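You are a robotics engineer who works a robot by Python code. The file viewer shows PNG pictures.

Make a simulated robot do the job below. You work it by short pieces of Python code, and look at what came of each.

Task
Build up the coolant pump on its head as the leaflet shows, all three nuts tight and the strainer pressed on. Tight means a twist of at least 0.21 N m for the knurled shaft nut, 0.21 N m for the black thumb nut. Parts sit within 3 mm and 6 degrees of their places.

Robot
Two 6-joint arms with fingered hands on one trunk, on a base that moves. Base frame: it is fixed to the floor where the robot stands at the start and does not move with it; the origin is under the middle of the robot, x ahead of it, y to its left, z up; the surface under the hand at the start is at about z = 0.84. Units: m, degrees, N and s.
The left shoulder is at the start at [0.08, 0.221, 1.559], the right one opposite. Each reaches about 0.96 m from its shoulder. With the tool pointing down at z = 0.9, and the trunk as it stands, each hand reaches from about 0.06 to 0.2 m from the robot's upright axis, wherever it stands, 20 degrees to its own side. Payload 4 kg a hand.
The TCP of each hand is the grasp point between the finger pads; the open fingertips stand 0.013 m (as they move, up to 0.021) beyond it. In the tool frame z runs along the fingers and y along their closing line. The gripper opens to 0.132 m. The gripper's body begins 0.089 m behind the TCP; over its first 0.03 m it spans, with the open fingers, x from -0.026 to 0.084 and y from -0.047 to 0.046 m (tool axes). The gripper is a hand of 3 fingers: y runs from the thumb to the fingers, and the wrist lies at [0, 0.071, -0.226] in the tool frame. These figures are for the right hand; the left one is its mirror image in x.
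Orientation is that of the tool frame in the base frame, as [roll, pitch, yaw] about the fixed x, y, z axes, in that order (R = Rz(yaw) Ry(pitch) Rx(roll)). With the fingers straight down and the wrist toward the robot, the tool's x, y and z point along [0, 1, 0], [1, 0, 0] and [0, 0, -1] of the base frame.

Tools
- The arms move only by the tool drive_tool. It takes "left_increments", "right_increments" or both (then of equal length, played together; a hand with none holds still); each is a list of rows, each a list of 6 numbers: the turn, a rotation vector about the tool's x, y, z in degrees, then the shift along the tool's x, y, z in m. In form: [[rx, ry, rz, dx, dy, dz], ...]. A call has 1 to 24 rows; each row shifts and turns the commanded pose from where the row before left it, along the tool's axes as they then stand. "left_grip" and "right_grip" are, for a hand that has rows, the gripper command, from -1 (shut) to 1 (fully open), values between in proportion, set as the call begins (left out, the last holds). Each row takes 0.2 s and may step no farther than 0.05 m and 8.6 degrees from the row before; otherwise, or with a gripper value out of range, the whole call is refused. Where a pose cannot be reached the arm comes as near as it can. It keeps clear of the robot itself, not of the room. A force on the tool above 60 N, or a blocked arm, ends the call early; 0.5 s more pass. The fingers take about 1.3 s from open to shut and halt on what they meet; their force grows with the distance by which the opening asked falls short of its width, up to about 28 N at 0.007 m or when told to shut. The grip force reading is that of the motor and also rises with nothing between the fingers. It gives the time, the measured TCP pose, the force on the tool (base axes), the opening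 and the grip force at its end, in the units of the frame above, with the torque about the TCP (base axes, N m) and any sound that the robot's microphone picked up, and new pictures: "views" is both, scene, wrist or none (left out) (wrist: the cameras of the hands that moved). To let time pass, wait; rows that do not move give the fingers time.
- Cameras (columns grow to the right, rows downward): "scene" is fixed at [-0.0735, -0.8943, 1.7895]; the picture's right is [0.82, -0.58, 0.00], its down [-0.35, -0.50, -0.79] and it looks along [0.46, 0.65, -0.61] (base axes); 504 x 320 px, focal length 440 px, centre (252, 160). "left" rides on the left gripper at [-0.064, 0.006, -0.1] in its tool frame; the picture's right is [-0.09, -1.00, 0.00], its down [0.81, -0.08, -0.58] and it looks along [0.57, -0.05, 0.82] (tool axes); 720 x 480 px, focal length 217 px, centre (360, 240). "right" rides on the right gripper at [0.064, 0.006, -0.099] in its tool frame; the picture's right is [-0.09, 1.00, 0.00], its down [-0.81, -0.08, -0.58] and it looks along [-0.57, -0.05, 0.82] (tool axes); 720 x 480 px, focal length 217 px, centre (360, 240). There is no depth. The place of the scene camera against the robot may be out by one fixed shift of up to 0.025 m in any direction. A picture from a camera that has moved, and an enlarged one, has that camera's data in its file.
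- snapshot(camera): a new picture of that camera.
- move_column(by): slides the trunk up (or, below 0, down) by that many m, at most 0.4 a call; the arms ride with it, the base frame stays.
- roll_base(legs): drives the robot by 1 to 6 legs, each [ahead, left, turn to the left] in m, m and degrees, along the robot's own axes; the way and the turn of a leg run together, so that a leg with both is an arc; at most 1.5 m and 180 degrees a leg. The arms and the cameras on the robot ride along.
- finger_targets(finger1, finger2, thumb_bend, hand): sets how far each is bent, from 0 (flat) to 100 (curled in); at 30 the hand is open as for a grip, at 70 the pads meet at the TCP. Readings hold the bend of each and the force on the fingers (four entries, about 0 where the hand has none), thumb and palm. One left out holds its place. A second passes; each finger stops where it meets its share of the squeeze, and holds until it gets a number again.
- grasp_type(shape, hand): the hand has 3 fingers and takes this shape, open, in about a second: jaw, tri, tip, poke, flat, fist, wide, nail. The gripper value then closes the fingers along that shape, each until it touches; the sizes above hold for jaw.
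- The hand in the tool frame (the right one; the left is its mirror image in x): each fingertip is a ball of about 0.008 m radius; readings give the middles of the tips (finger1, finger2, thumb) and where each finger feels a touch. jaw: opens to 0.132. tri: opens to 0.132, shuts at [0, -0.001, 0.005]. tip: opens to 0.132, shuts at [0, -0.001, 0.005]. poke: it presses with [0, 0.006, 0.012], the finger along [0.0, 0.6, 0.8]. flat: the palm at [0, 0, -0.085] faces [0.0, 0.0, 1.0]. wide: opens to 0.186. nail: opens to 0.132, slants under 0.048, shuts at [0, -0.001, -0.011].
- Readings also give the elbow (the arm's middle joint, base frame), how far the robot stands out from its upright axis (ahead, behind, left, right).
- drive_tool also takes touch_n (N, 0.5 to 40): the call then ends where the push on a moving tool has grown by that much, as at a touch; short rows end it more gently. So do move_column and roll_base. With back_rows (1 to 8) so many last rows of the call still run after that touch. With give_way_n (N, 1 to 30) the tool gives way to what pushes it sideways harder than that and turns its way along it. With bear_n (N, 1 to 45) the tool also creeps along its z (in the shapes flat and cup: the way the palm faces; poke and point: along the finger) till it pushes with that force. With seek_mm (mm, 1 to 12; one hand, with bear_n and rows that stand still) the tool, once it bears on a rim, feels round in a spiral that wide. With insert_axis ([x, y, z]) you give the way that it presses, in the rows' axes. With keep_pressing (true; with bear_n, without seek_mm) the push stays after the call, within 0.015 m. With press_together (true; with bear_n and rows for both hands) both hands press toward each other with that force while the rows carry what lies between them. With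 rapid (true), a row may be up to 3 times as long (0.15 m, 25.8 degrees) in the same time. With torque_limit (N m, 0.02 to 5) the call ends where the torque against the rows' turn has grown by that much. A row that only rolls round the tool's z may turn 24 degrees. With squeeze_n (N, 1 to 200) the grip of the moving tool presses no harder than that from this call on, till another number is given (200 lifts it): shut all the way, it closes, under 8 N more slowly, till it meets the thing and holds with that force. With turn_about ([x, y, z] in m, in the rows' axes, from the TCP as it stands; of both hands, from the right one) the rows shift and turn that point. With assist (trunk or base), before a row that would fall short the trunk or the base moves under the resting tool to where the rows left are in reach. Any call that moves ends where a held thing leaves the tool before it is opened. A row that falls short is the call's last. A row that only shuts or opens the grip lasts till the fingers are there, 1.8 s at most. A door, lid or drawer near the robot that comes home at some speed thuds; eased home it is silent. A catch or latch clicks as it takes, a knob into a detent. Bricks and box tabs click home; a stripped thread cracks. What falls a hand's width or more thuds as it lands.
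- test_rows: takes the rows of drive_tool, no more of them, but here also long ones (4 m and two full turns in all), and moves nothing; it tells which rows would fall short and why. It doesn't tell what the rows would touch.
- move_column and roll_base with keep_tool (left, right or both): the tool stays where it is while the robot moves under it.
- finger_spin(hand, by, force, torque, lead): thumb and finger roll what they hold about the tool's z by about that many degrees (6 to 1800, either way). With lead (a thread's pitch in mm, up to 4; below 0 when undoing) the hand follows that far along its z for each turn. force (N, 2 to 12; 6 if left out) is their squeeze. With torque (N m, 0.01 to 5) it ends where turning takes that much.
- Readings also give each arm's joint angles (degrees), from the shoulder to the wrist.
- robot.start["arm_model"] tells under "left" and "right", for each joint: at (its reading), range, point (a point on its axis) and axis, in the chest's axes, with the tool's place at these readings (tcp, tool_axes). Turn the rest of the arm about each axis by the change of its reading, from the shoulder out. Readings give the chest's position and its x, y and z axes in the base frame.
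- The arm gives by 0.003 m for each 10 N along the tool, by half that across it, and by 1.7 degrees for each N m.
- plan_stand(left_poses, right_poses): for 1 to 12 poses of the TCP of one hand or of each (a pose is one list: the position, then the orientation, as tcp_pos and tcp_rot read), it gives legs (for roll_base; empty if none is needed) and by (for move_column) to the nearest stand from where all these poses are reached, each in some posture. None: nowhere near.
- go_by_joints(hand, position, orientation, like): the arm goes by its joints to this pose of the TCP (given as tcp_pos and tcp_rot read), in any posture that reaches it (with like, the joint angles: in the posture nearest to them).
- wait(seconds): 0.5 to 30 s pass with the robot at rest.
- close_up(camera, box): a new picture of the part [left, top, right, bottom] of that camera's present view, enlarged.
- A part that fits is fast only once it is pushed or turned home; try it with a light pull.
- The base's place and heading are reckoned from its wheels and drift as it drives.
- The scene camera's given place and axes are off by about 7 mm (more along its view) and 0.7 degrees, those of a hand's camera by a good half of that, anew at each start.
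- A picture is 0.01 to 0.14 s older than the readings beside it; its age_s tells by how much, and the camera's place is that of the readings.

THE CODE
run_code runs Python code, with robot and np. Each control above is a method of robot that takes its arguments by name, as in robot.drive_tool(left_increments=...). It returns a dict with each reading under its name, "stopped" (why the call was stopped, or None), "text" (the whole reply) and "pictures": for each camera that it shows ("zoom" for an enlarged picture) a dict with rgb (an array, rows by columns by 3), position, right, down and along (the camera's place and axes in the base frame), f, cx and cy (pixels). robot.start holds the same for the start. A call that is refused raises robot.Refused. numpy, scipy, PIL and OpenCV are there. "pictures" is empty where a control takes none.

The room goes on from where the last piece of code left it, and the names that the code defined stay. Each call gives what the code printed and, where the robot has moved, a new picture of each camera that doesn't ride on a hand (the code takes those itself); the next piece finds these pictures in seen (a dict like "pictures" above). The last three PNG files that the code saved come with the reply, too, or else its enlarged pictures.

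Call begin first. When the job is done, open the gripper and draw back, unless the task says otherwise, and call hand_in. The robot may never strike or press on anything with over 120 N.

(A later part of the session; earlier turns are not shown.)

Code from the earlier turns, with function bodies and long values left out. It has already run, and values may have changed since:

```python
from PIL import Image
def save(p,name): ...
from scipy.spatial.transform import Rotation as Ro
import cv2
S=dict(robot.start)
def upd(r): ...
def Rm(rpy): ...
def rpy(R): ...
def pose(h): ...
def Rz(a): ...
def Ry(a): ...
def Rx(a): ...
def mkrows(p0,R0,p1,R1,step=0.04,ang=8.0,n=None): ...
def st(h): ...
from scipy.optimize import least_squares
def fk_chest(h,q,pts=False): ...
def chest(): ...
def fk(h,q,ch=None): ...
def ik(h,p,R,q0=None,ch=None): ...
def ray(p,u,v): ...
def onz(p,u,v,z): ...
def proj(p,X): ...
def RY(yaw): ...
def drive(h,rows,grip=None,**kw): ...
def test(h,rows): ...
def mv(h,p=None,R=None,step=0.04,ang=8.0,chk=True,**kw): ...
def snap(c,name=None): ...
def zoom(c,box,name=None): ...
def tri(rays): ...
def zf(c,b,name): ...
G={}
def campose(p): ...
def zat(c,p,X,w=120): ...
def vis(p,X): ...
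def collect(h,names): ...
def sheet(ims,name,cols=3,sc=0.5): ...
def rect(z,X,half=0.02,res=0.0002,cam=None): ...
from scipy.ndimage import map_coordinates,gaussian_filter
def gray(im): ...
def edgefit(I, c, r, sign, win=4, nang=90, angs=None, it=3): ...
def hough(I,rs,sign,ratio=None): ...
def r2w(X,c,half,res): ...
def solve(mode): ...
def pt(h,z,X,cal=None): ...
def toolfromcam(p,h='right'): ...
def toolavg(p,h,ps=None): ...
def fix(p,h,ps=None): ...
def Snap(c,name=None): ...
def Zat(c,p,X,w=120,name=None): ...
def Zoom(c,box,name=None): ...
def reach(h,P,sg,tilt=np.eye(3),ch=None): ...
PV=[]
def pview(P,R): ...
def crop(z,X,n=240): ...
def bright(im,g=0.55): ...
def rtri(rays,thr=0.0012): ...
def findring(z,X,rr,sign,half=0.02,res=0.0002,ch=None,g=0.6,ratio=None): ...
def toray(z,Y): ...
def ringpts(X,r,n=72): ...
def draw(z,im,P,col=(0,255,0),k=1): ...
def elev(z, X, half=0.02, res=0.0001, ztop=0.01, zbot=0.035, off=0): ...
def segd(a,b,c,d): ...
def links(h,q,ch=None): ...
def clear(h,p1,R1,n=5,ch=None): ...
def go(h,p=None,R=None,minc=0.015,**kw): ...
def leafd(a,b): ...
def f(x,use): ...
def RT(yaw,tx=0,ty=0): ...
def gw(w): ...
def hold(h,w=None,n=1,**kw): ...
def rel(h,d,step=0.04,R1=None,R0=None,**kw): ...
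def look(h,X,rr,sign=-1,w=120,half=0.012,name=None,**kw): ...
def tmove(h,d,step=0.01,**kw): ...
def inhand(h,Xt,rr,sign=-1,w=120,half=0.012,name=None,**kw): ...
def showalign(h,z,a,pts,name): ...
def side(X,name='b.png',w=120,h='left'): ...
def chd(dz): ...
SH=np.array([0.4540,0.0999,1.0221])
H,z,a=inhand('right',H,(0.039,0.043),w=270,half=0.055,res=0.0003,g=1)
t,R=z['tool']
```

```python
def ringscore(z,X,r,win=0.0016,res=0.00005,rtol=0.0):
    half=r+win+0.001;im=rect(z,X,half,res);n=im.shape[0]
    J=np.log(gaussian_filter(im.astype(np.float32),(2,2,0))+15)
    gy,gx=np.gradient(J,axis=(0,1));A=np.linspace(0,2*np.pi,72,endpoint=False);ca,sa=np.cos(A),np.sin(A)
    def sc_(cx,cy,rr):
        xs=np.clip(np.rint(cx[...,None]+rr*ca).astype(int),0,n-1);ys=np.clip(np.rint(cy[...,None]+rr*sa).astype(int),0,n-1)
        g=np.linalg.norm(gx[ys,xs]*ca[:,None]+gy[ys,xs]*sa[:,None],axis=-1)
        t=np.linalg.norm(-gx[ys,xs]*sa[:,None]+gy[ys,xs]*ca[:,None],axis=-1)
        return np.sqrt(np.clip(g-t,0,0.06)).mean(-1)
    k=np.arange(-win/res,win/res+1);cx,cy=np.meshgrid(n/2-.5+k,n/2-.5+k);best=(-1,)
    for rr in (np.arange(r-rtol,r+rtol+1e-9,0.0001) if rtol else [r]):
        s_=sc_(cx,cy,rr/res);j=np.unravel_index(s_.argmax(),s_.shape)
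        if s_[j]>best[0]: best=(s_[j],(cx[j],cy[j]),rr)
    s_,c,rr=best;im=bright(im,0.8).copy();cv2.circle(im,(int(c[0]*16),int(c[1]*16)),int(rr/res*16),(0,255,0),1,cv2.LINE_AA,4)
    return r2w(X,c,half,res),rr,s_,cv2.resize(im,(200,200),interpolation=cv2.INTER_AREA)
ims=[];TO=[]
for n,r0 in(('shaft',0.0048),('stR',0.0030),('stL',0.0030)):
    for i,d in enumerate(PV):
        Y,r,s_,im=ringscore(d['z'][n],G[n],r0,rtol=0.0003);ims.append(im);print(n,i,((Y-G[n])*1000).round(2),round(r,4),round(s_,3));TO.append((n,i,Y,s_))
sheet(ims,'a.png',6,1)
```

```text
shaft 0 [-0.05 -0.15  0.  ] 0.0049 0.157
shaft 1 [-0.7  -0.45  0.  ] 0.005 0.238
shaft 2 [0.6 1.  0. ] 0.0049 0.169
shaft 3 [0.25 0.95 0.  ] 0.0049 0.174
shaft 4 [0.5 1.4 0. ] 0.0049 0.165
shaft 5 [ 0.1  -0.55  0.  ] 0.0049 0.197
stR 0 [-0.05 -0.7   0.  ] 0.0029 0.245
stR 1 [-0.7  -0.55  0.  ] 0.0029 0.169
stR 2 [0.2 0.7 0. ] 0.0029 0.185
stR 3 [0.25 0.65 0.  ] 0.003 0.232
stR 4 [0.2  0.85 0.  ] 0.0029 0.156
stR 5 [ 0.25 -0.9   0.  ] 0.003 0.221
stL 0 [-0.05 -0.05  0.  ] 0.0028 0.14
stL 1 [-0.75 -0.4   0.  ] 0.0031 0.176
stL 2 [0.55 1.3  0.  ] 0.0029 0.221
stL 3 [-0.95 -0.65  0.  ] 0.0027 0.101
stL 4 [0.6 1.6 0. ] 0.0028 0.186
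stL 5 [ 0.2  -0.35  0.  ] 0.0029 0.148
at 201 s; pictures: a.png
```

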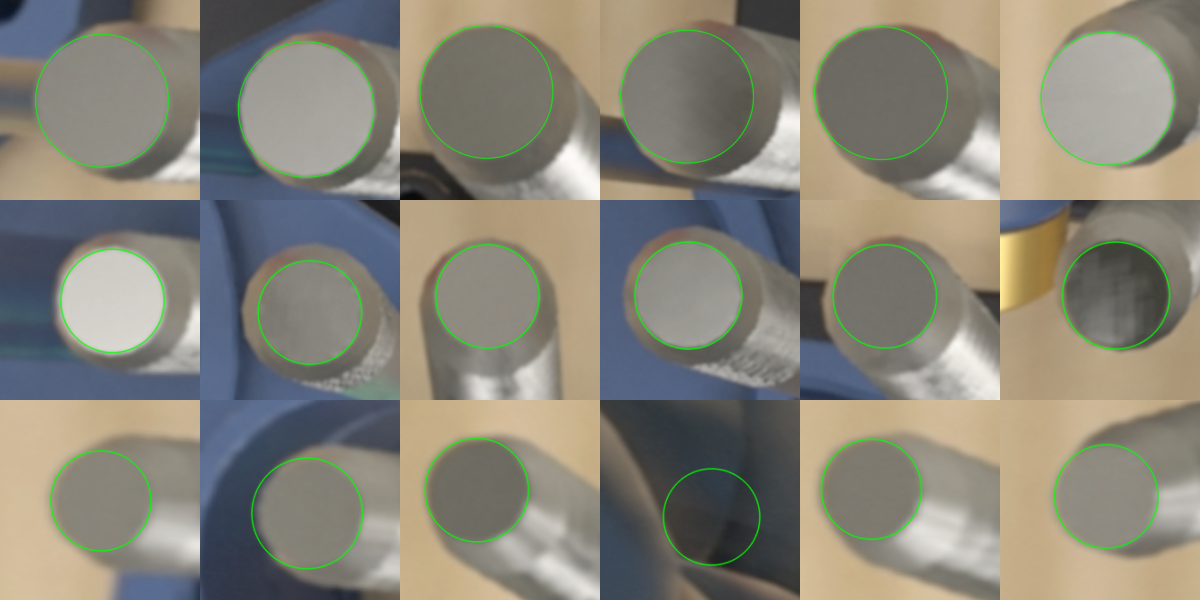

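```python
TO=[o for o in TO if o[3]>0.15]
def pm(x):
    s0=G['shaft']+x[:3]/1000;d=np.array([0.0039+x[3]/1000,0.06365+x[4]/1000,0]);up=np.array([0,0,0.0156+x[5]/1000])
    return dict(shaft=s0,stR=s0-d+up,stL=s0+d+up)
def f(x):
    M=pm(x);res=[]
    for n,i,Y,_ in TO:
        o,d=toray(PV[i]['z'][n],Y);o=o+x[6+6*i:9+6*i]/1000;d=Ro.from_rotvec(np.radians(x[9+6*i:12+6*i])).apply(d)
        res+=list(((M[n]-o)-d*(d@(M[n]-o)))*1000/0.05)
    return np.r_[res,(x[6:].reshape(-1,6)/[.5,.5,.5,.08,.08,.08]).ravel()]
s_=least_squares(f,np.zeros(42),loss='soft_l1');print(s_.x[:6],s_.x[6:].reshape(-1,6).round(2));PM=pm(s_.x);print(PM)
G.update(PM);SH=PM['shaft'].copy()
def locate(h,feats=('shaft','stR','stL'),extra=None,verbose=True,thr=0.15):
    p=Snap(h);obs=[];ims=[]
    for n in feats:
        u,v=proj(p,G[n])
        if not((G[n]-p['position'])@p['along']>0.02 and 10<u<710 and 10<v<378): continue
        z=Zat(h,p,G[n]);Y,r,s_,im=ringscore(z,G[n],0.0049 if n=='shaft' else 0.00293,win=0.0024,res=0.00006);ims.append(im)
        if s_>thr: obs.append((n,toray(z,Y)[1],s_))
    o=p['position']
    def f(x):
        res=[]
        for n,d,_ in obs:
            d=Ro.from_rotvec(np.radians(x[3:])).apply(d);e=G[n]-(o+x[:3]/1000);res+=list((e-d*(d@e))*1000/0.07)
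        return np.r_[res,x/[.5,.5,.5,.08,.08,.08]]
    s_=least_squares(f,np.zeros(6),loss='soft_l1');dR=Ro.from_rotvec(np.radians(s_.x[3:])).as_matrix()
    t,R=p['tool'];t2=o+s_.x[:3]/1000+dR@(t-o)
    if verbose: print('locate',[(n,round(s,2)) for n,_,s in obs],'corr',((t2-t)*1000).round(2),'cost %.1f'%s_.cost)
    return t2,dR@R,ims
t,R,ims=locate('right');print('part-shaft',(t+R@H-SH)*1000)
d=SH-(t+R@H);d[2]=0
rel('right',d)
t,R,ims=locate('right');print('part-shaft',(t+R@H-SH)*1000)
sheet(ims,'a.png',3,1)
```

```text
[ 0.0376  0.0604  0.5174  0.0434 -0.0201 -0.5295] [[ 0.08  0.6  -0.02  0.01 -0.01 -0.01]
 [ 0.68  0.51  0.21  0.03 -0.01 -0.05]
 [-0.11 -0.5  -0.16 -0.03  0.03 -0.04]
 [-0.22 -0.62  0.12 -0.01  0.   -0.03]
 [-0.18 -0.79 -0.09 -0.03  0.    0.02]
 [-0.    0.81 -0.05  0.06  0.01  0.08]]
{'shaft': array([0.4542, 0.1001, 1.0226]), 'stR': array([0.4502, 0.0365, 1.0377]), 'stL': array([0.4581, 0.1638, 1.0377])}
locate [('shaft', np.float64(0.21)), ('stR', np.float64(0.21)), ('stL', np.float64(0.21))] corr [ 0.59 -1.25  0.79] cost 3.4
part-shaft [ -1.6241  -0.3645 -31.9214]
locate [('shaft', np.float64(0.21)), ('stR', np.float64(0.21)), ('stL', np.float64(0.21))] corr [-0.08 -0.19  0.97] cost 1.6
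part-shaft [  0.2902   0.2181 -31.8393]
at 202 s; pictures: scene, a.png
```

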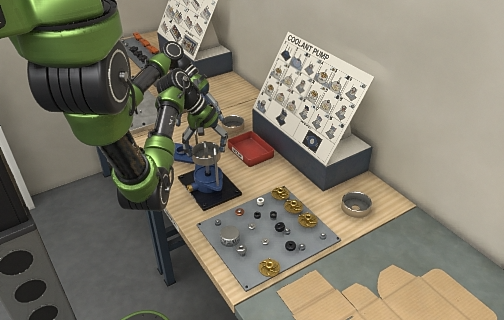

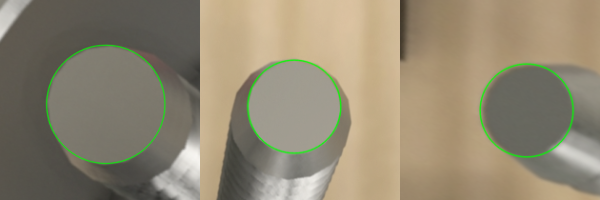

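```python
rel('right',[-0.0002,-0.0001,-0.028],step=0.005,R0=R,touch_n=4)
t,R,ims=locate('right');print('part-shaft',(t+R@H-SH)*1000,t)
d=SH-(t+R@H);d[2]=0.9372-t[2]
rel('right',d,step=0.003,R0=R,touch_n=3);st('right')
zl=side(SH+[0,0,-0.105],'a.png',w=120)
zl2=side(SH+[0,0,-0.0],'b.png',w=120)
p=Snap('right','c.png')
```

```text
locate [('shaft', np.float64(0.19)), ('stR', np.float64(0.19))] corr [-0.97 -0.84  1.3 ] cost 4.0
part-shaft [  0.7582  -0.3939 -60.2792] [0.4551 0.1004 0.9618]
right pos [0.4536 0.1019 0.9369] rot [179.7, -0.1, -119.8] F [0.0, 0.2, -3.9] T [0.01, 0.03, 0.01] w 0.08 gf 15.6 J [-48.8, 14.3, 0.0, 88.3, -39.0, -92.5, -106.7] stop None
at 206 s; pictures: scene, a.png, b.png, c.png
```

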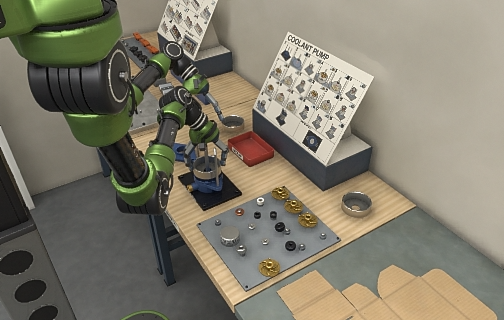

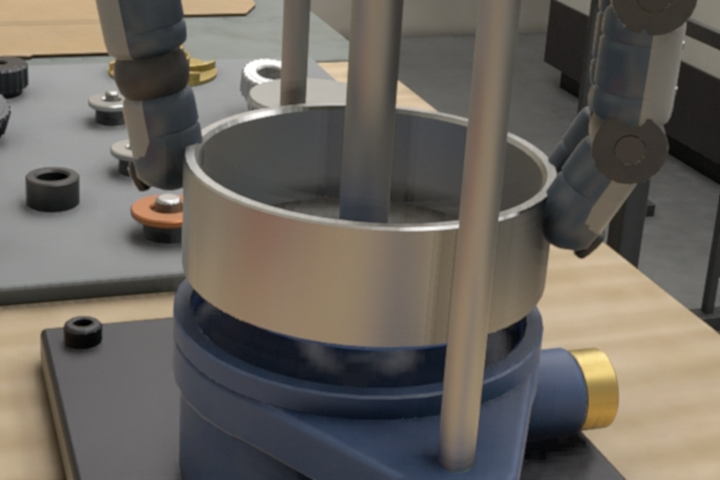

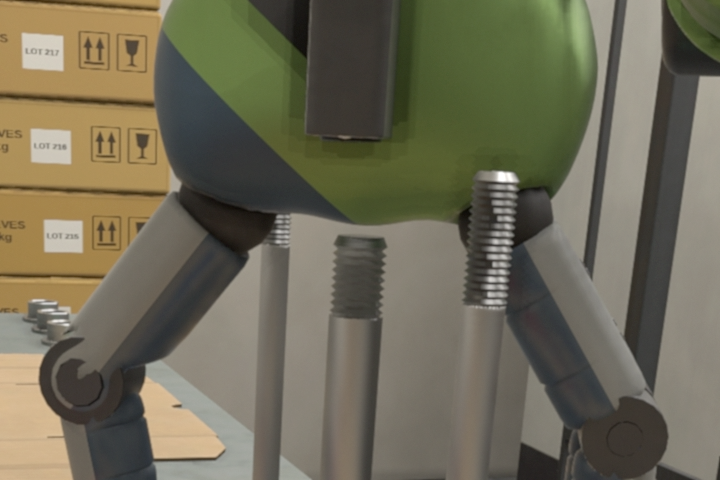

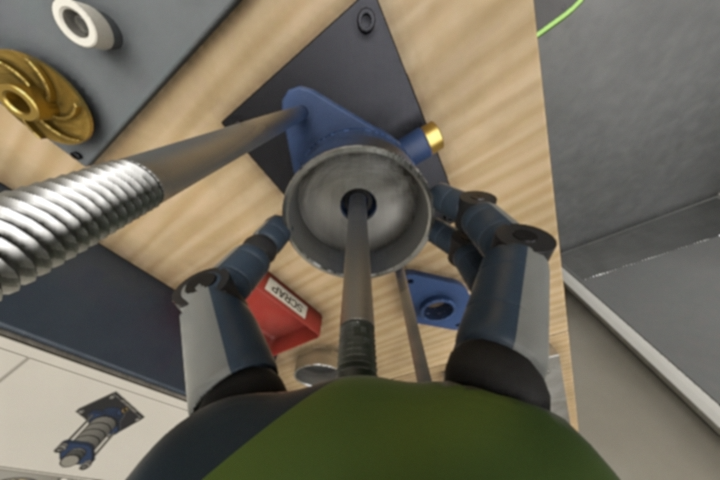

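```python
rel('right',[0.0008,-0.0003,-0.002],step=0.001,R0=R,touch_n=3);st('right')
zl=side(SH+[0,0,-0.105],'a.png',w=120)
Zoom('right',[300,160,420,240],'b.png');
```

```text
right pos [0.455  0.1009 0.935 ] rot [179.7, 0.0, -119.8] F [0.9, -0.9, -4.1] T [0.0, 0.0, -0.02] w 0.08 gf 16.2 J [-48.8, 14.4, 0.0, 87.9, -39.0, -92.2, -106.5] stop None
at 207 s; pictures: scene, a.png, b.png
```

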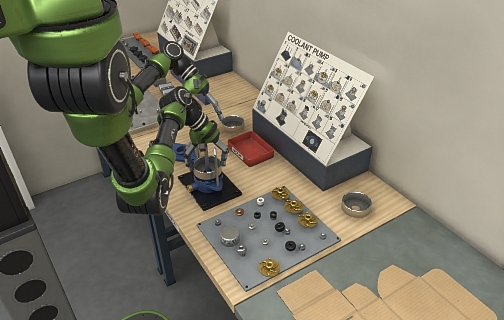

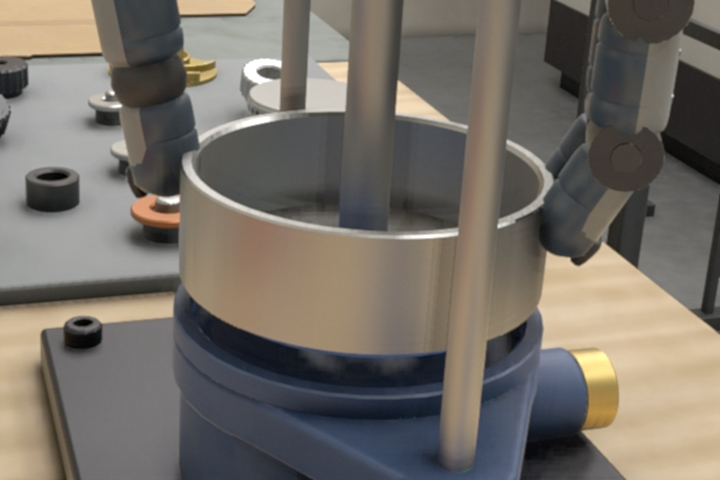

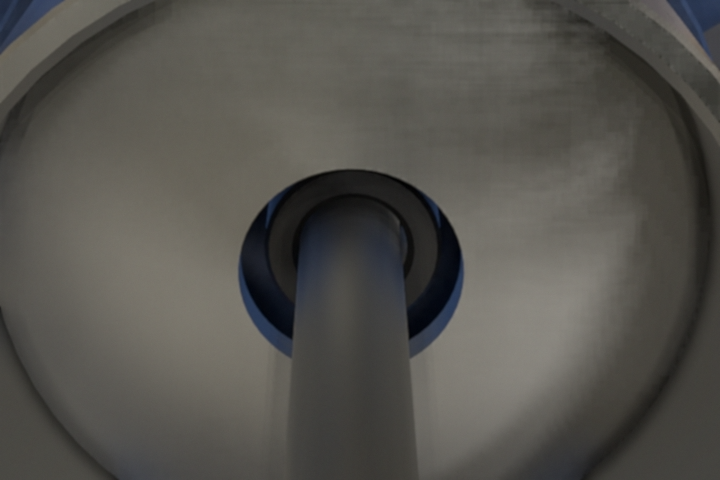

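```python
for sq in(5,2.5,1):
    r=drive('right',[[0]*6]*4,grip=-1,squeeze_n=sq);print(sq,S['right_mean force'],S['right_gripper_width'],S['right_gripper_force'],r['stopped'])
r=hold('right',0.1);st('right')
zl=side(SH+[0,0,-0.105],'a.png',w=120)
Zoom('right',[270,140,450,260],'b.png');
```

```text
5 [-0.13, 0.17, -3.9] 0.0821 5.1 None
2.5 [0.14, 0.31, -3.28] 0.0824 3.1 None
1 [0.02, 0.12, 1.09] 0.0771 0.8 None
right pos [0.4538 0.1009 0.9361] rot [179.7, 0.0, -119.8] F [0.1, 0.1, -0.8] T [0.01, -0.01, 0.04] w 0.1004 gf 0.1 J [-48.8, 14.5, 0.0, 88.0, -39.0, -92.4, -106.6] stop None
at 211 s; pictures: scene, a.png, b.png
```

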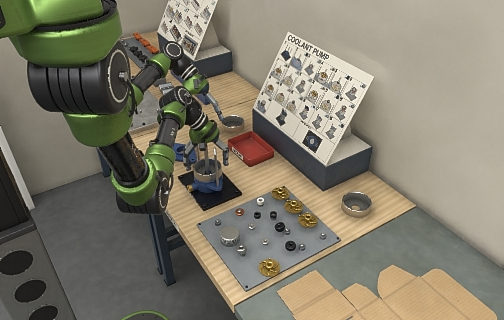

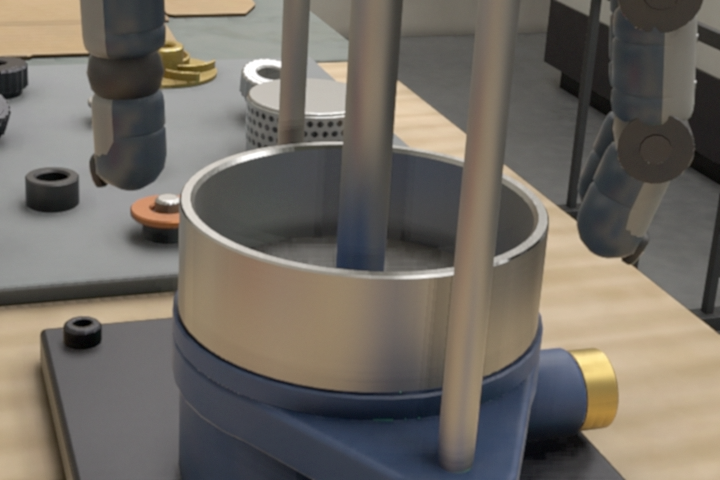

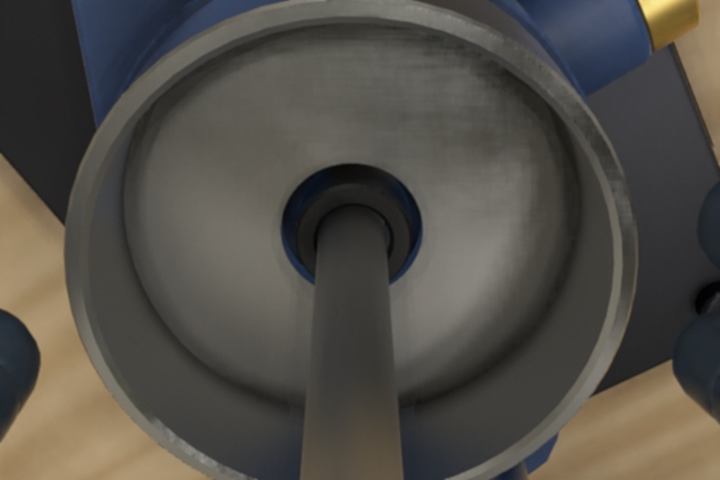

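```python
def up(h,z=1.07,**kw):
    p,R=pose(h);return rel(h,[0,0,z-p[2]],step=0.02,touch_n=6,**kw)
up('right');st('right')
Y,z,a=look('right',np.r_[SH[:2],0.927],(0.039,0.043),w=210,half=0.055,res=0.0003,g=1)
go('right',[0.58,-0.07,1.06],RY(-110))
drive('right',[[0]*6],grip=gw(0.03),squeeze_n=8)
R=RY(-100);n='imp3'
go('right',G[n]+[0.002,0,0.03],R);st('right')
Y,z,a=look('right',G[n],(0.0058,0.0072),name='a.png')
zl=side(G[n],'b.png')
```

```text
right pos [0.4545 0.1017 1.0687] rot [179.7, 0.0, -119.8] F [-0.2, 0.2, 0.1] T [0.03, 0.04, 0.02] w 0.1004 gf 0.1 J [-48.8, 20.1, 0.0, 102.8, -41.4, -108.1, -119.9] stop None
seen [0.4545 0.1002 0.927 ] r 0.0418 e 0.02 in tool [  1.0756  -1.1722 140.7537] tilt [-0.17  0.09]
right pos [ 0.6118 -0.0762  0.9048] rot [-180.0, -0.2, -99.8] F [0.1, 1.1, -0.7] T [-0.01, -0.03, -0.01] w 0.0283 gf 0.1 J [-18.7, 16.2, 0.0, 80.2, -20.6, -61.5, -147.3] stop None
seen [ 0.6074 -0.0793  0.8736] r 0.0065 e 0.26 in tool [ 4.244   3.6333 30.851 ] tilt [-0.04 -0.14]
at 224 s; pictures: scene, a.png, b.png
```

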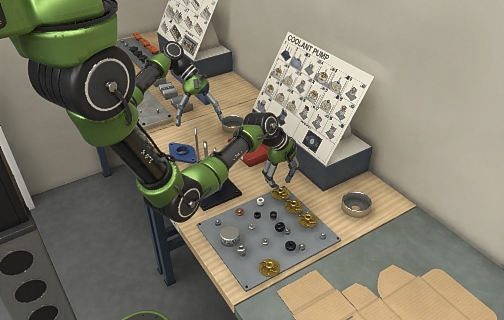

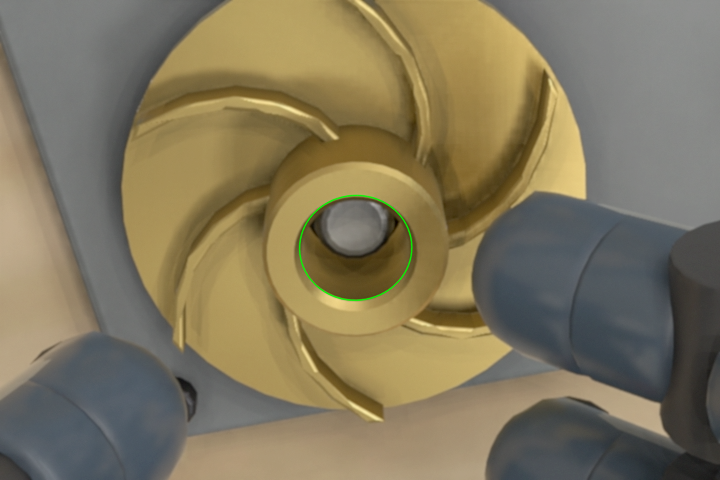

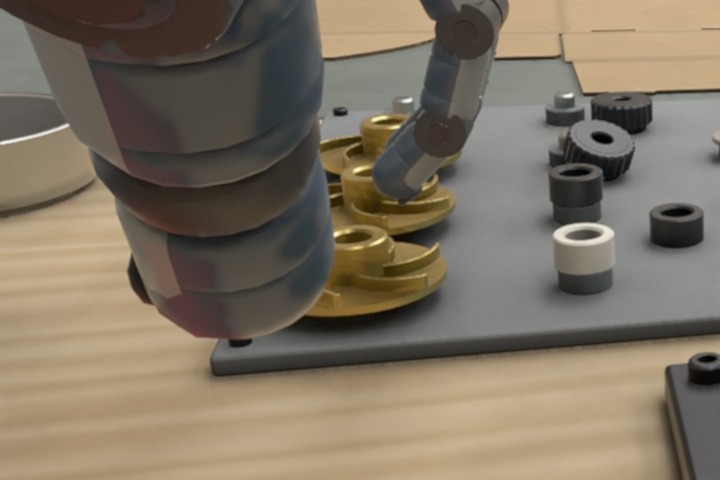

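```python
def centre(h,n,rr,tgt,zgap=None,tol=0.0005,it=3,name=None,**kw):
    for i in range(it):
        Y,z,a=look(h,G[n],rr,name=name,**kw);t,R=z['tool'];e=R.T@(Y-t)
        d=np.r_[e[:2]-tgt,0 if zgap is None else e[2]-zgap]
        if np.linalg.norm(d[:2])<tol and abs(d[2])<0.001: break
        tmove(h,d,step=0.008)
    return e
e=centre('right',n,(0.0058,0.0072),[0,0.0022],zgap=0.018)
r=tmove('right',[0,0,0.018],step=0.002,touch_n=2.5);st('right');print(S['right_finger forces'],S.get('right_touch'))
Y,z,a=look('right',G[n],(0.0058,0.0072),name='a.png')
zl=side(G[n],'b.png')
```

```text
seen [ 0.6075 -0.0793  0.8736] r 0.0065 e 0.27 in tool [ 4.2417  3.6167 30.8509] tilt [-0.04 -0.14]
seen [ 0.608  -0.0804  0.8736] r 0.0065 e 0.27 in tool [-0.2056  2.2341 18.3804] tilt [ 0.12 -0.18]
!! stopped in row 9 (right hand): the force on the tool changed by as much as was asked; the commanded pose now lies on the row's line, as far along as the tool got
STOPPED stopped in row 9 (right hand): the force on the tool changed by as much as was asked; the commanded pose now lies on the row's line, as far along as the tool got
right pos [ 0.61   -0.0806  0.8777] rot [-179.9, -0.2, -99.8] F [-0.3, 0.5, 0.5] T [0.01, 0.02, 0.01] w 0.0286 gf 0.1 J [-18.3, 15.7, 0.0, 76.5, -21.3, -57.3, -145.8] stop stopped in row 9 (right hand): the force on the tool changed by as much as was asked; the commanded pose now lies on the row's line, as far along as the tool got
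[0.0, 0.4, 0.0, 0.0, 0.0, 0.0] [None, [-0.0075, 0.0222, 0.015], None]
seen [ 0.6078 -0.0799  0.8736] r 0.0064 e 0.27 in tool [-0.0857  1.824   3.428 ] tilt [ 0.09 -0.13]
at 228 s; pictures: scene, a.png, b.png
```

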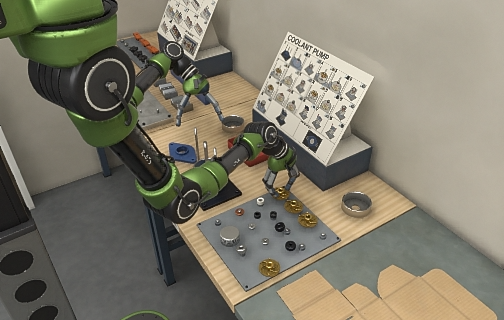

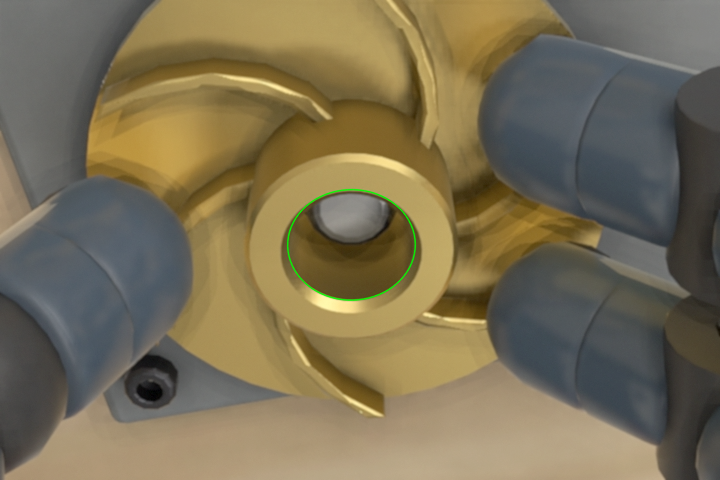

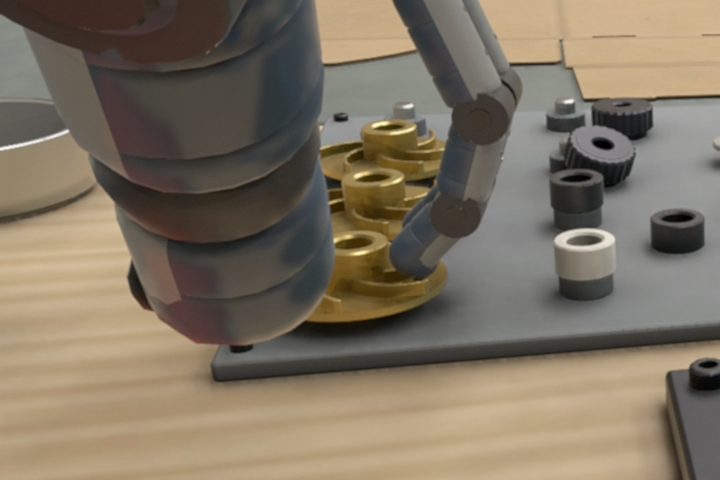

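```python
r=drive('right',[[0]*6],grip=-1,squeeze_n=8);hold('right',n=4);st('right');print(S['right_finger forces'],S['right_fingertips'],S.get('right_touch'),S['right_mean force'])
Y,z,a=look('right',G[n],(0.0058,0.0072),name='a.png')
tmove('right',[0,0,-0.003],step=0.002);upd(robot.wait(seconds=2));st('right');print(S['right_finger forces'],S['right_fingertips'],S.get('right_touch'),S['right_mean force'])
H,z,a=inhand('right',[0,0.002,0.0034],(0.0058,0.0072),name='b.png')
zl=side(G[n],'c.png')
```

```text
right pos [ 0.6092 -0.0802  0.8772] rot [-179.9, -0.1, -99.9] F [-0.1, 0.3, 2.2] T [0.01, -0.01, 0.0] w 0.0108 gf 8.0 J [-18.3, 15.7, 0.0, 76.5, -21.3, -57.3, -145.8] stop None
[3.0, 5.5, 0.0, 0.0, 7.8, 0.1] [[0.0116, 0.0132, 0.0041], [-0.0121, 0.0139, 0.0059], [0.0, -0.0145, 0.0048]] [[0.0085, 0.0076, 0.0064], [-0.0078, 0.0099, 0.0075], [0.0001, -0.0092, 0.0065]] [0.65, -0.38, 1.32]
seen [ 0.6069 -0.0801  0.8736] r 0.0064 e 0.26 in tool [0.3835 2.1586 3.4279] tilt [ 0.13 -0.09]
right pos [ 0.6106 -0.0797  0.8816] rot [-179.8, 0.0, -99.9] F [0.4, -0.2, 4.0] T [-0.01, -0.02, 0.01] w 0.0094 gf 7.9 J [-18.3, 15.8, 0.0, 77.0, -21.2, -57.7, -146.1] stop None
[2.5, 3.4, 0.0, 0.0, 8.7, 0.0] [[0.0123, 0.0093, 0.004], [-0.0119, 0.0105, 0.0045], [0.0003, -0.0102, 0.0032]] [[0.0072, 0.0057, 0.007], [-0.0084, 0.0072, 0.0079], [0.0008, -0.0096, 0.0112]] [0.8, 0.08, 4.04]
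seen [ 0.6114 -0.0816  0.8783] r 0.0065 e 0.31 in tool [ 1.1071 -1.2109  3.4171] tilt [ 0.28 -0.08]
at 233 s; pictures: scene, a.png, b.png, c.png
```

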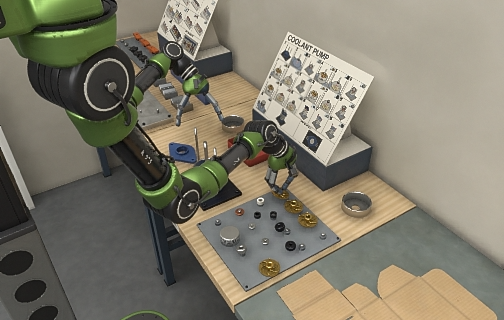

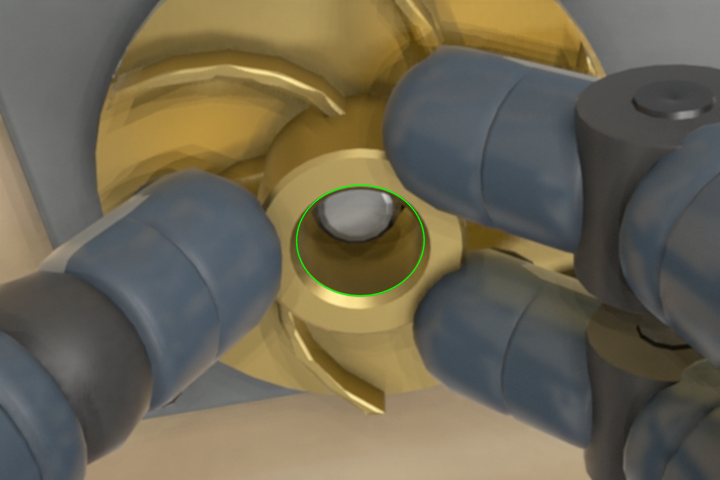

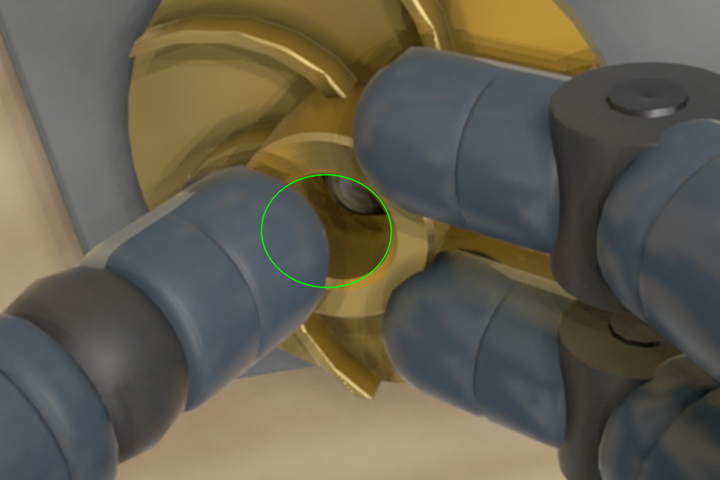

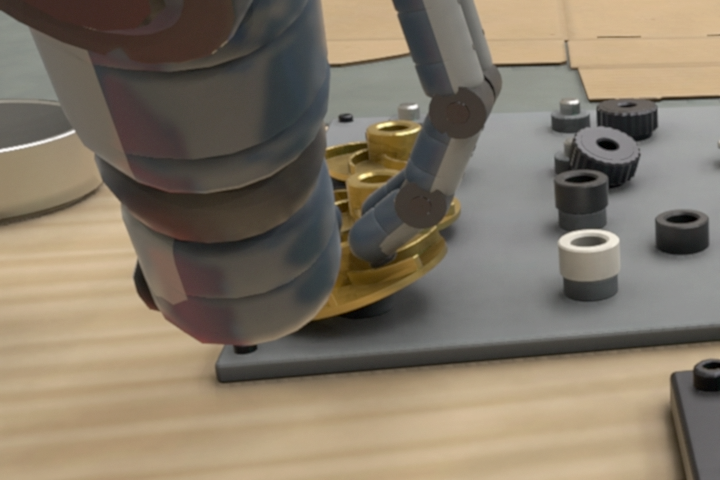

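```python
hold('right',0.03);tmove('right',[0,0,-0.015],step=0.005);hold('right',0.066);st('right')
Y,z,a=look('right',G[n],(0.0058,0.0072),w=180,name='a.png')
zl=side(G[n],'c.png');print(S['right_fingertips'])
```

```text
right pos [ 0.6099 -0.0815  0.8938] rot [-179.8, -0.1, -99.9] F [-0.7, 0.1, -0.3] T [-0.03, 0.0, 0.0] w 0.0654 gf 0.1 J [-18.3, 15.5, 0.0, 79.4, -20.8, -59.7, -147.0] stop None
seen [ 0.6083 -0.0804  0.8736] r 0.0064 e 0.28 in tool [-0.0688  1.9214 19.8611] tilt [ 0.25 -0.13]
[[0.0119, 0.0397, 0.0053], [-0.0127, 0.0405, 0.0048], [0.0003, -0.043, 0.0037]]
at 236 s; pictures: scene, a.png, c.png
```

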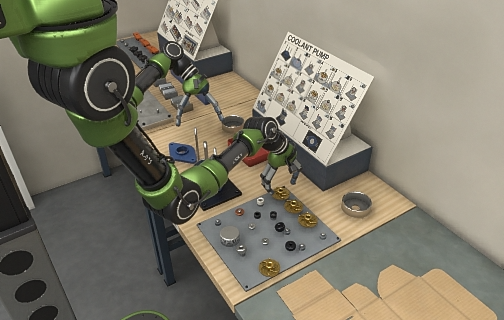

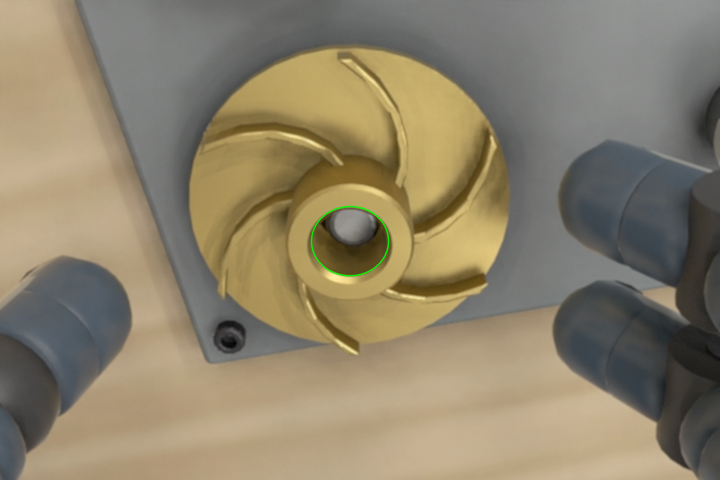

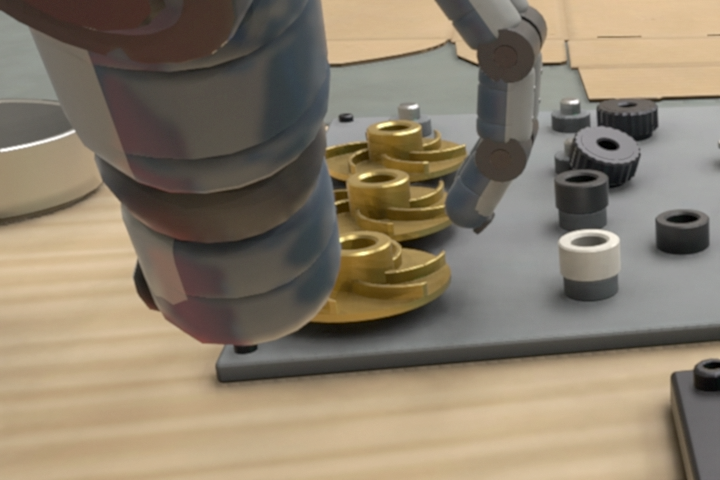

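```python
tmove('right',[0,0.0015,0.018],step=0.005,touch_n=3)
r=tmove('right',[0,0,0.016],step=0.002,touch_n=2.5);st('right');print(S['right_finger forces'],S.get('right_touch'))
Y,z,a=look('right',G[n],(0.0058,0.0072),w=210,name='a.png')
zl=side(G[n],'c.png');print(S['right_fingertips'])
```

```text
!! stopped in row 8 (right hand): the force on the tool changed by as much as was asked; the commanded pose now lies on the row's line, as far along as the tool got
STOPPED stopped in row 8 (right hand): the force on the tool changed by as much as was asked; the commanded pose now lies on the row's line, as far along as the tool got
right pos [ 0.6085 -0.0814  0.8627] rot [-179.9, -0.1, -99.9] F [0.2, 0.1, -0.3] T [0.0, 0.01, 0.04] w 0.0656 gf 0.1 J [-18.5, 15.7, 0.0, 74.1, -22.0, -55.0, -144.6] stop stopped in row 8 (right hand): the force on the tool changed by as much as was asked; the commanded pose now lies on the row's line, as far along as the tool got
[0.0, 0.1, 0.0, 0.0, 0.0, 0.0] [[0.0072, 0.0057, 0.007], [-0.0084, 0.0072, 0.0079], [0.0008, -0.0096, 0.0112]]
seen [ 0.6082 -0.0818  0.8736] r 0.0063 e 0.25 in tool [  1.1242  -0.3053 -11.3794] tilt [ 0.14 -0.06]
[[0.0118, 0.0406, 0.0055], [-0.0127, 0.0405, 0.0048], [0.0003, -0.043, 0.0037]]
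at 240 s; pictures: scene, a.png, c.png
```

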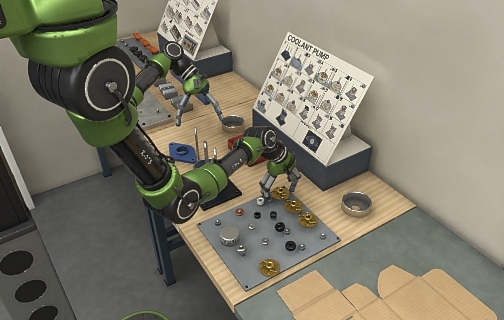

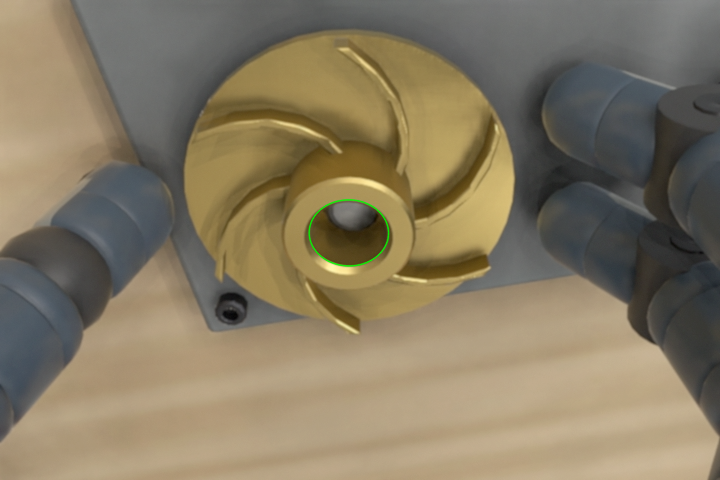

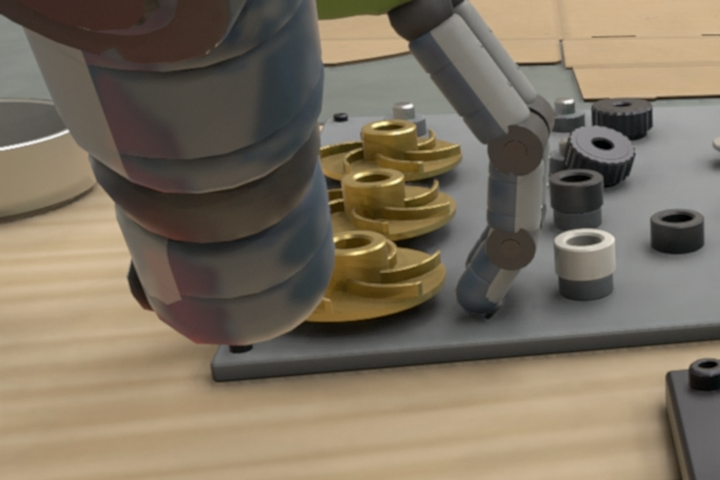

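```python
tmove('right',[0,-0.0006,-0.0006])
r=drive('right',[[0]*6],grip=-1,squeeze_n=7);hold('right',n=4);st('right');print(S['right_finger forces'],S['right_fingertips'],S.get('right_touch'),S['right_mean force'])
Y,z,a=look('right',G[n],(0.0058,0.0072),w=210,name='a.png')
tmove('right',[0,0,-0.004],step=0.002);upd(robot.wait(seconds=2));st('right');print(S['right_finger forces'],S['right_fingertips'],S.get('right_touch'),S['right_mean force'])
H,z,a=inhand('right',[0,0.001,-0.0097],(0.0058,0.0072),w=210,name='b.png')
zl=side(G[n],'c.png')
```

```text
right pos [ 0.6085 -0.0825  0.8627] rot [-179.8, -0.1, -99.9] F [0.6, 0.7, -0.4] T [-0.03, -0.02, 0.0] w 0.0508 gf 7.7 J [-18.4, 15.6, 0.0, 74.1, -22.1, -54.9, -144.7] stop None
[2.9, 3.6, 0.0, 0.0, 6.4, 0.0] [[0.0117, 0.0331, 0.0042], [-0.0121, 0.0344, 0.0052], [0.0006, -0.0339, 0.0039]] [[0.0102, 0.0265, 0.005], [-0.0098, 0.0277, 0.0051], [-0.0003, -0.0271, 0.0042]] [-0.18, -0.02, 0.24]
seen [ 0.6061 -0.0809  0.8736] r 0.0064 e 0.25 in tool [ -0.061    1.9578 -11.0643] tilt [ 0.22 -0.1 ]
right pos [ 0.6093 -0.0825  0.8664] rot [-179.8, -0.1, -99.9] F [-0.9, -0.7, -0.6] T [0.01, -0.02, -0.02] w 0.0508 gf 7.4 J [-18.3, 15.6, 0.0, 74.8, -21.9, -55.5, -145.0] stop None
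[3.0, 3.6, 0.0, 0.0, 6.2, 0.0] [[0.0117, 0.0331, 0.0042], [-0.0121, 0.0344, 0.0052], [0.0006, -0.0339, 0.0039]] [[0.0098, 0.0268, 0.0049], [-0.0109, 0.0276, 0.0046], [-0.0012, -0.0266, 0.0037]] [0.05, -0.2, -1.04]
seen [ 0.607  -0.0808  0.8762] r 0.0064 e 0.24 in tool [-1.1027  1.8475 -9.7048] tilt [ 0.25 -0.09]
at 245 s; pictures: scene, a.png, b.png, c.png
```

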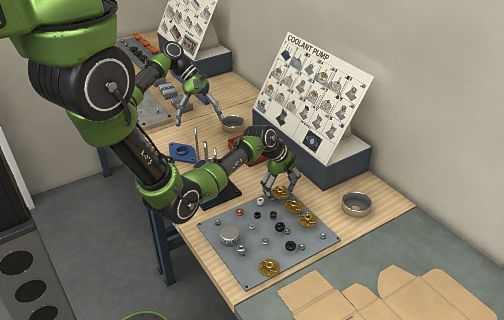

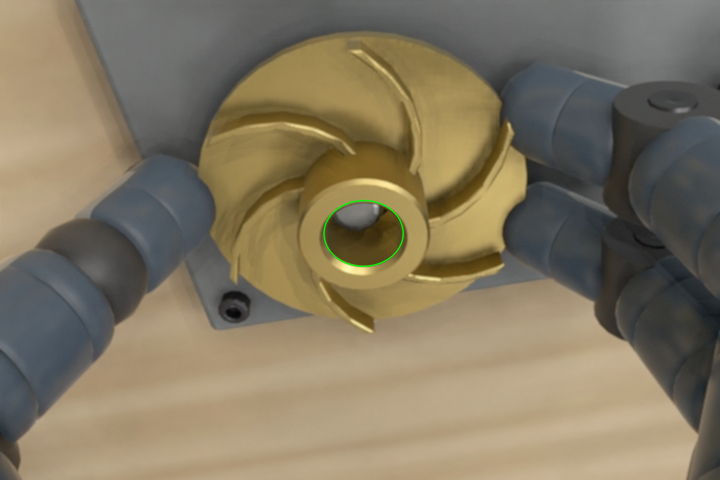

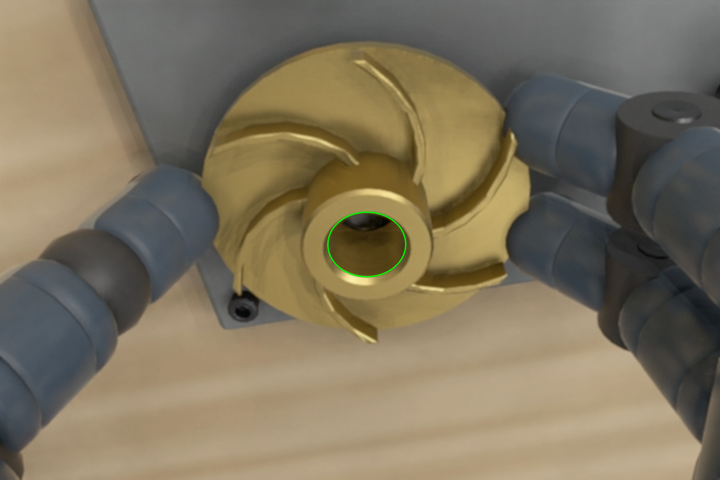

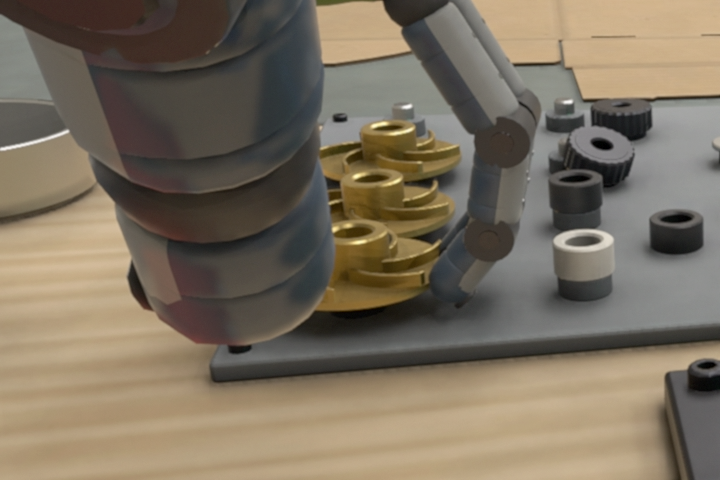

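```python
tmove('right',[0,0,-0.02],step=0.005)
go('right',[0.57,-0.03,1.065],RY(-115),step=0.025)
R=RY(-120)
go('right',SH-R@H+[0,0,0.0165+0.028],R,step=0.02)
def align(h,H,gap,tol=0.0004,it=4,feats=('shaft','stR','stL'),tgt=None):
    # puts the held point H (tool frame) gap above the target tip
    tgt=SH if tgt is None else tgt
    for i in range(it):
        t,R,ims=locate(h,feats);e=t+R@H-tgt;print('  part-target',(e*1000).round(2),'tilt',np.degrees(R[:2,2]).round(2))
        d=np.array([0,0,gap])-e
        if np.linalg.norm(d[:2])<tol and abs(d[2])<0.001: break
        rel(h,d,step=0.006,R0=R)
    return t,R
H,z,a=inhand('right',[H[0],H[1],-0.0102],(0.0058,0.0072),w=180,name='a.png')
t,R=align('right',H,0.0165+0.006,feats=('stR','stL'))
def sideov(X,rings,name='b.png',w=120,h='left'):
    z=side(X,None,w,h);im=bright(z['rgb'],0.8).copy()
    for Y,r,col in rings: draw(z,im,ringpts(Y,r),col)
    Image.fromarray(im[::-1,::-1]).save(name);return z
P=t+R@H
zl=sideov(SH+[0,0,0.005],[(SH,0.0049,(255,0,0)),(P,0.0105,(0,255,0)),(P-[0,0,0.0165],0.027,(0,255,0))])
```

```text
seen [0.4548 0.0993 1.0684] r 0.0065 e 0.35 in tool [ -0.8659   1.7548 -10.2003] tilt [0.05 0.06]
locate [('stR', np.float64(0.24))] corr [ 0.39 -0.64  0.08] cost 0.9
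  part-target [ 1.02 -1.52 45.86] tilt [0.07 0.04]
locate [('stR', np.float64(0.24)), ('stL', np.float64(0.17))] corr [0.33 0.2  0.41] cost 0.9
  part-target [ 0.34  0.45 22.59] tilt [-0.   0.2]
locate [('stR', np.float64(0.24)), ('stL', np.float64(0.18))] corr [0.28 0.25 0.31] cost 0.6
  part-target [ 0.18  0.41 22.44] tilt [-0.    0.19]
locate [('stR', np.float64(0.24)), ('stL', np.float64(0.17))] corr [0.25 0.25 0.31] cost 0.8
  part-target [ 0.2   0.3  22.49] tilt [-0.01  0.2 ]
at 253 s; pictures: scene, a.png, b.png
```

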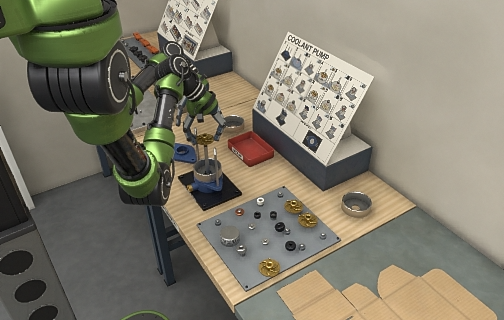

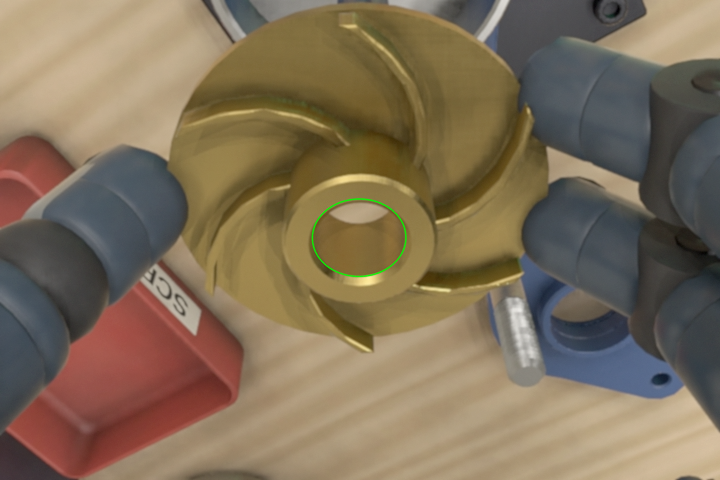

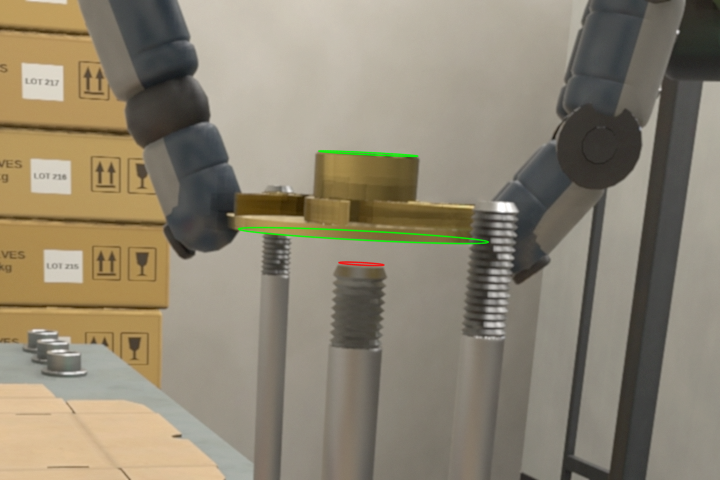

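```python
r=rel('right',[0,0,-0.024],step=0.002,R0=R,touch_n=2.5);st('right')
if not r['stopped']:
    r=rel('right',[0,0,0.9425-pose('right')[0][2]],step=0.004,R0=R,touch_n=3);st('right')
zl=side(np.r_[SH[:2],pose('right')[0][2]-0.01],'b.png',w=150)
p=Snap('right');Zat('right',p,pose('right')[0],210,'a.png');
```

```text
right pos [0.4545 0.0989 1.0116] rot [179.9, 0.2, -119.5] F [1.4, -0.8, 0.2] T [0.03, -0.01, -0.02] w 0.0507 gf 6.7 J [-48.7, 16.4, 0.0, 98.1, -39.9, -101.3, -114.5] stop None
right pos [0.4557 0.099  0.9432] rot [179.9, 0.2, -119.5] F [-1.1, -1.5, -0.9] T [0.02, -0.02, 0.02] w 0.0504 gf 6.6 J [-48.6, 14.2, 0.0, 89.5, -39.0, -92.9, -107.6] stop None
at 260 s; pictures: scene, b.png, a.png
```

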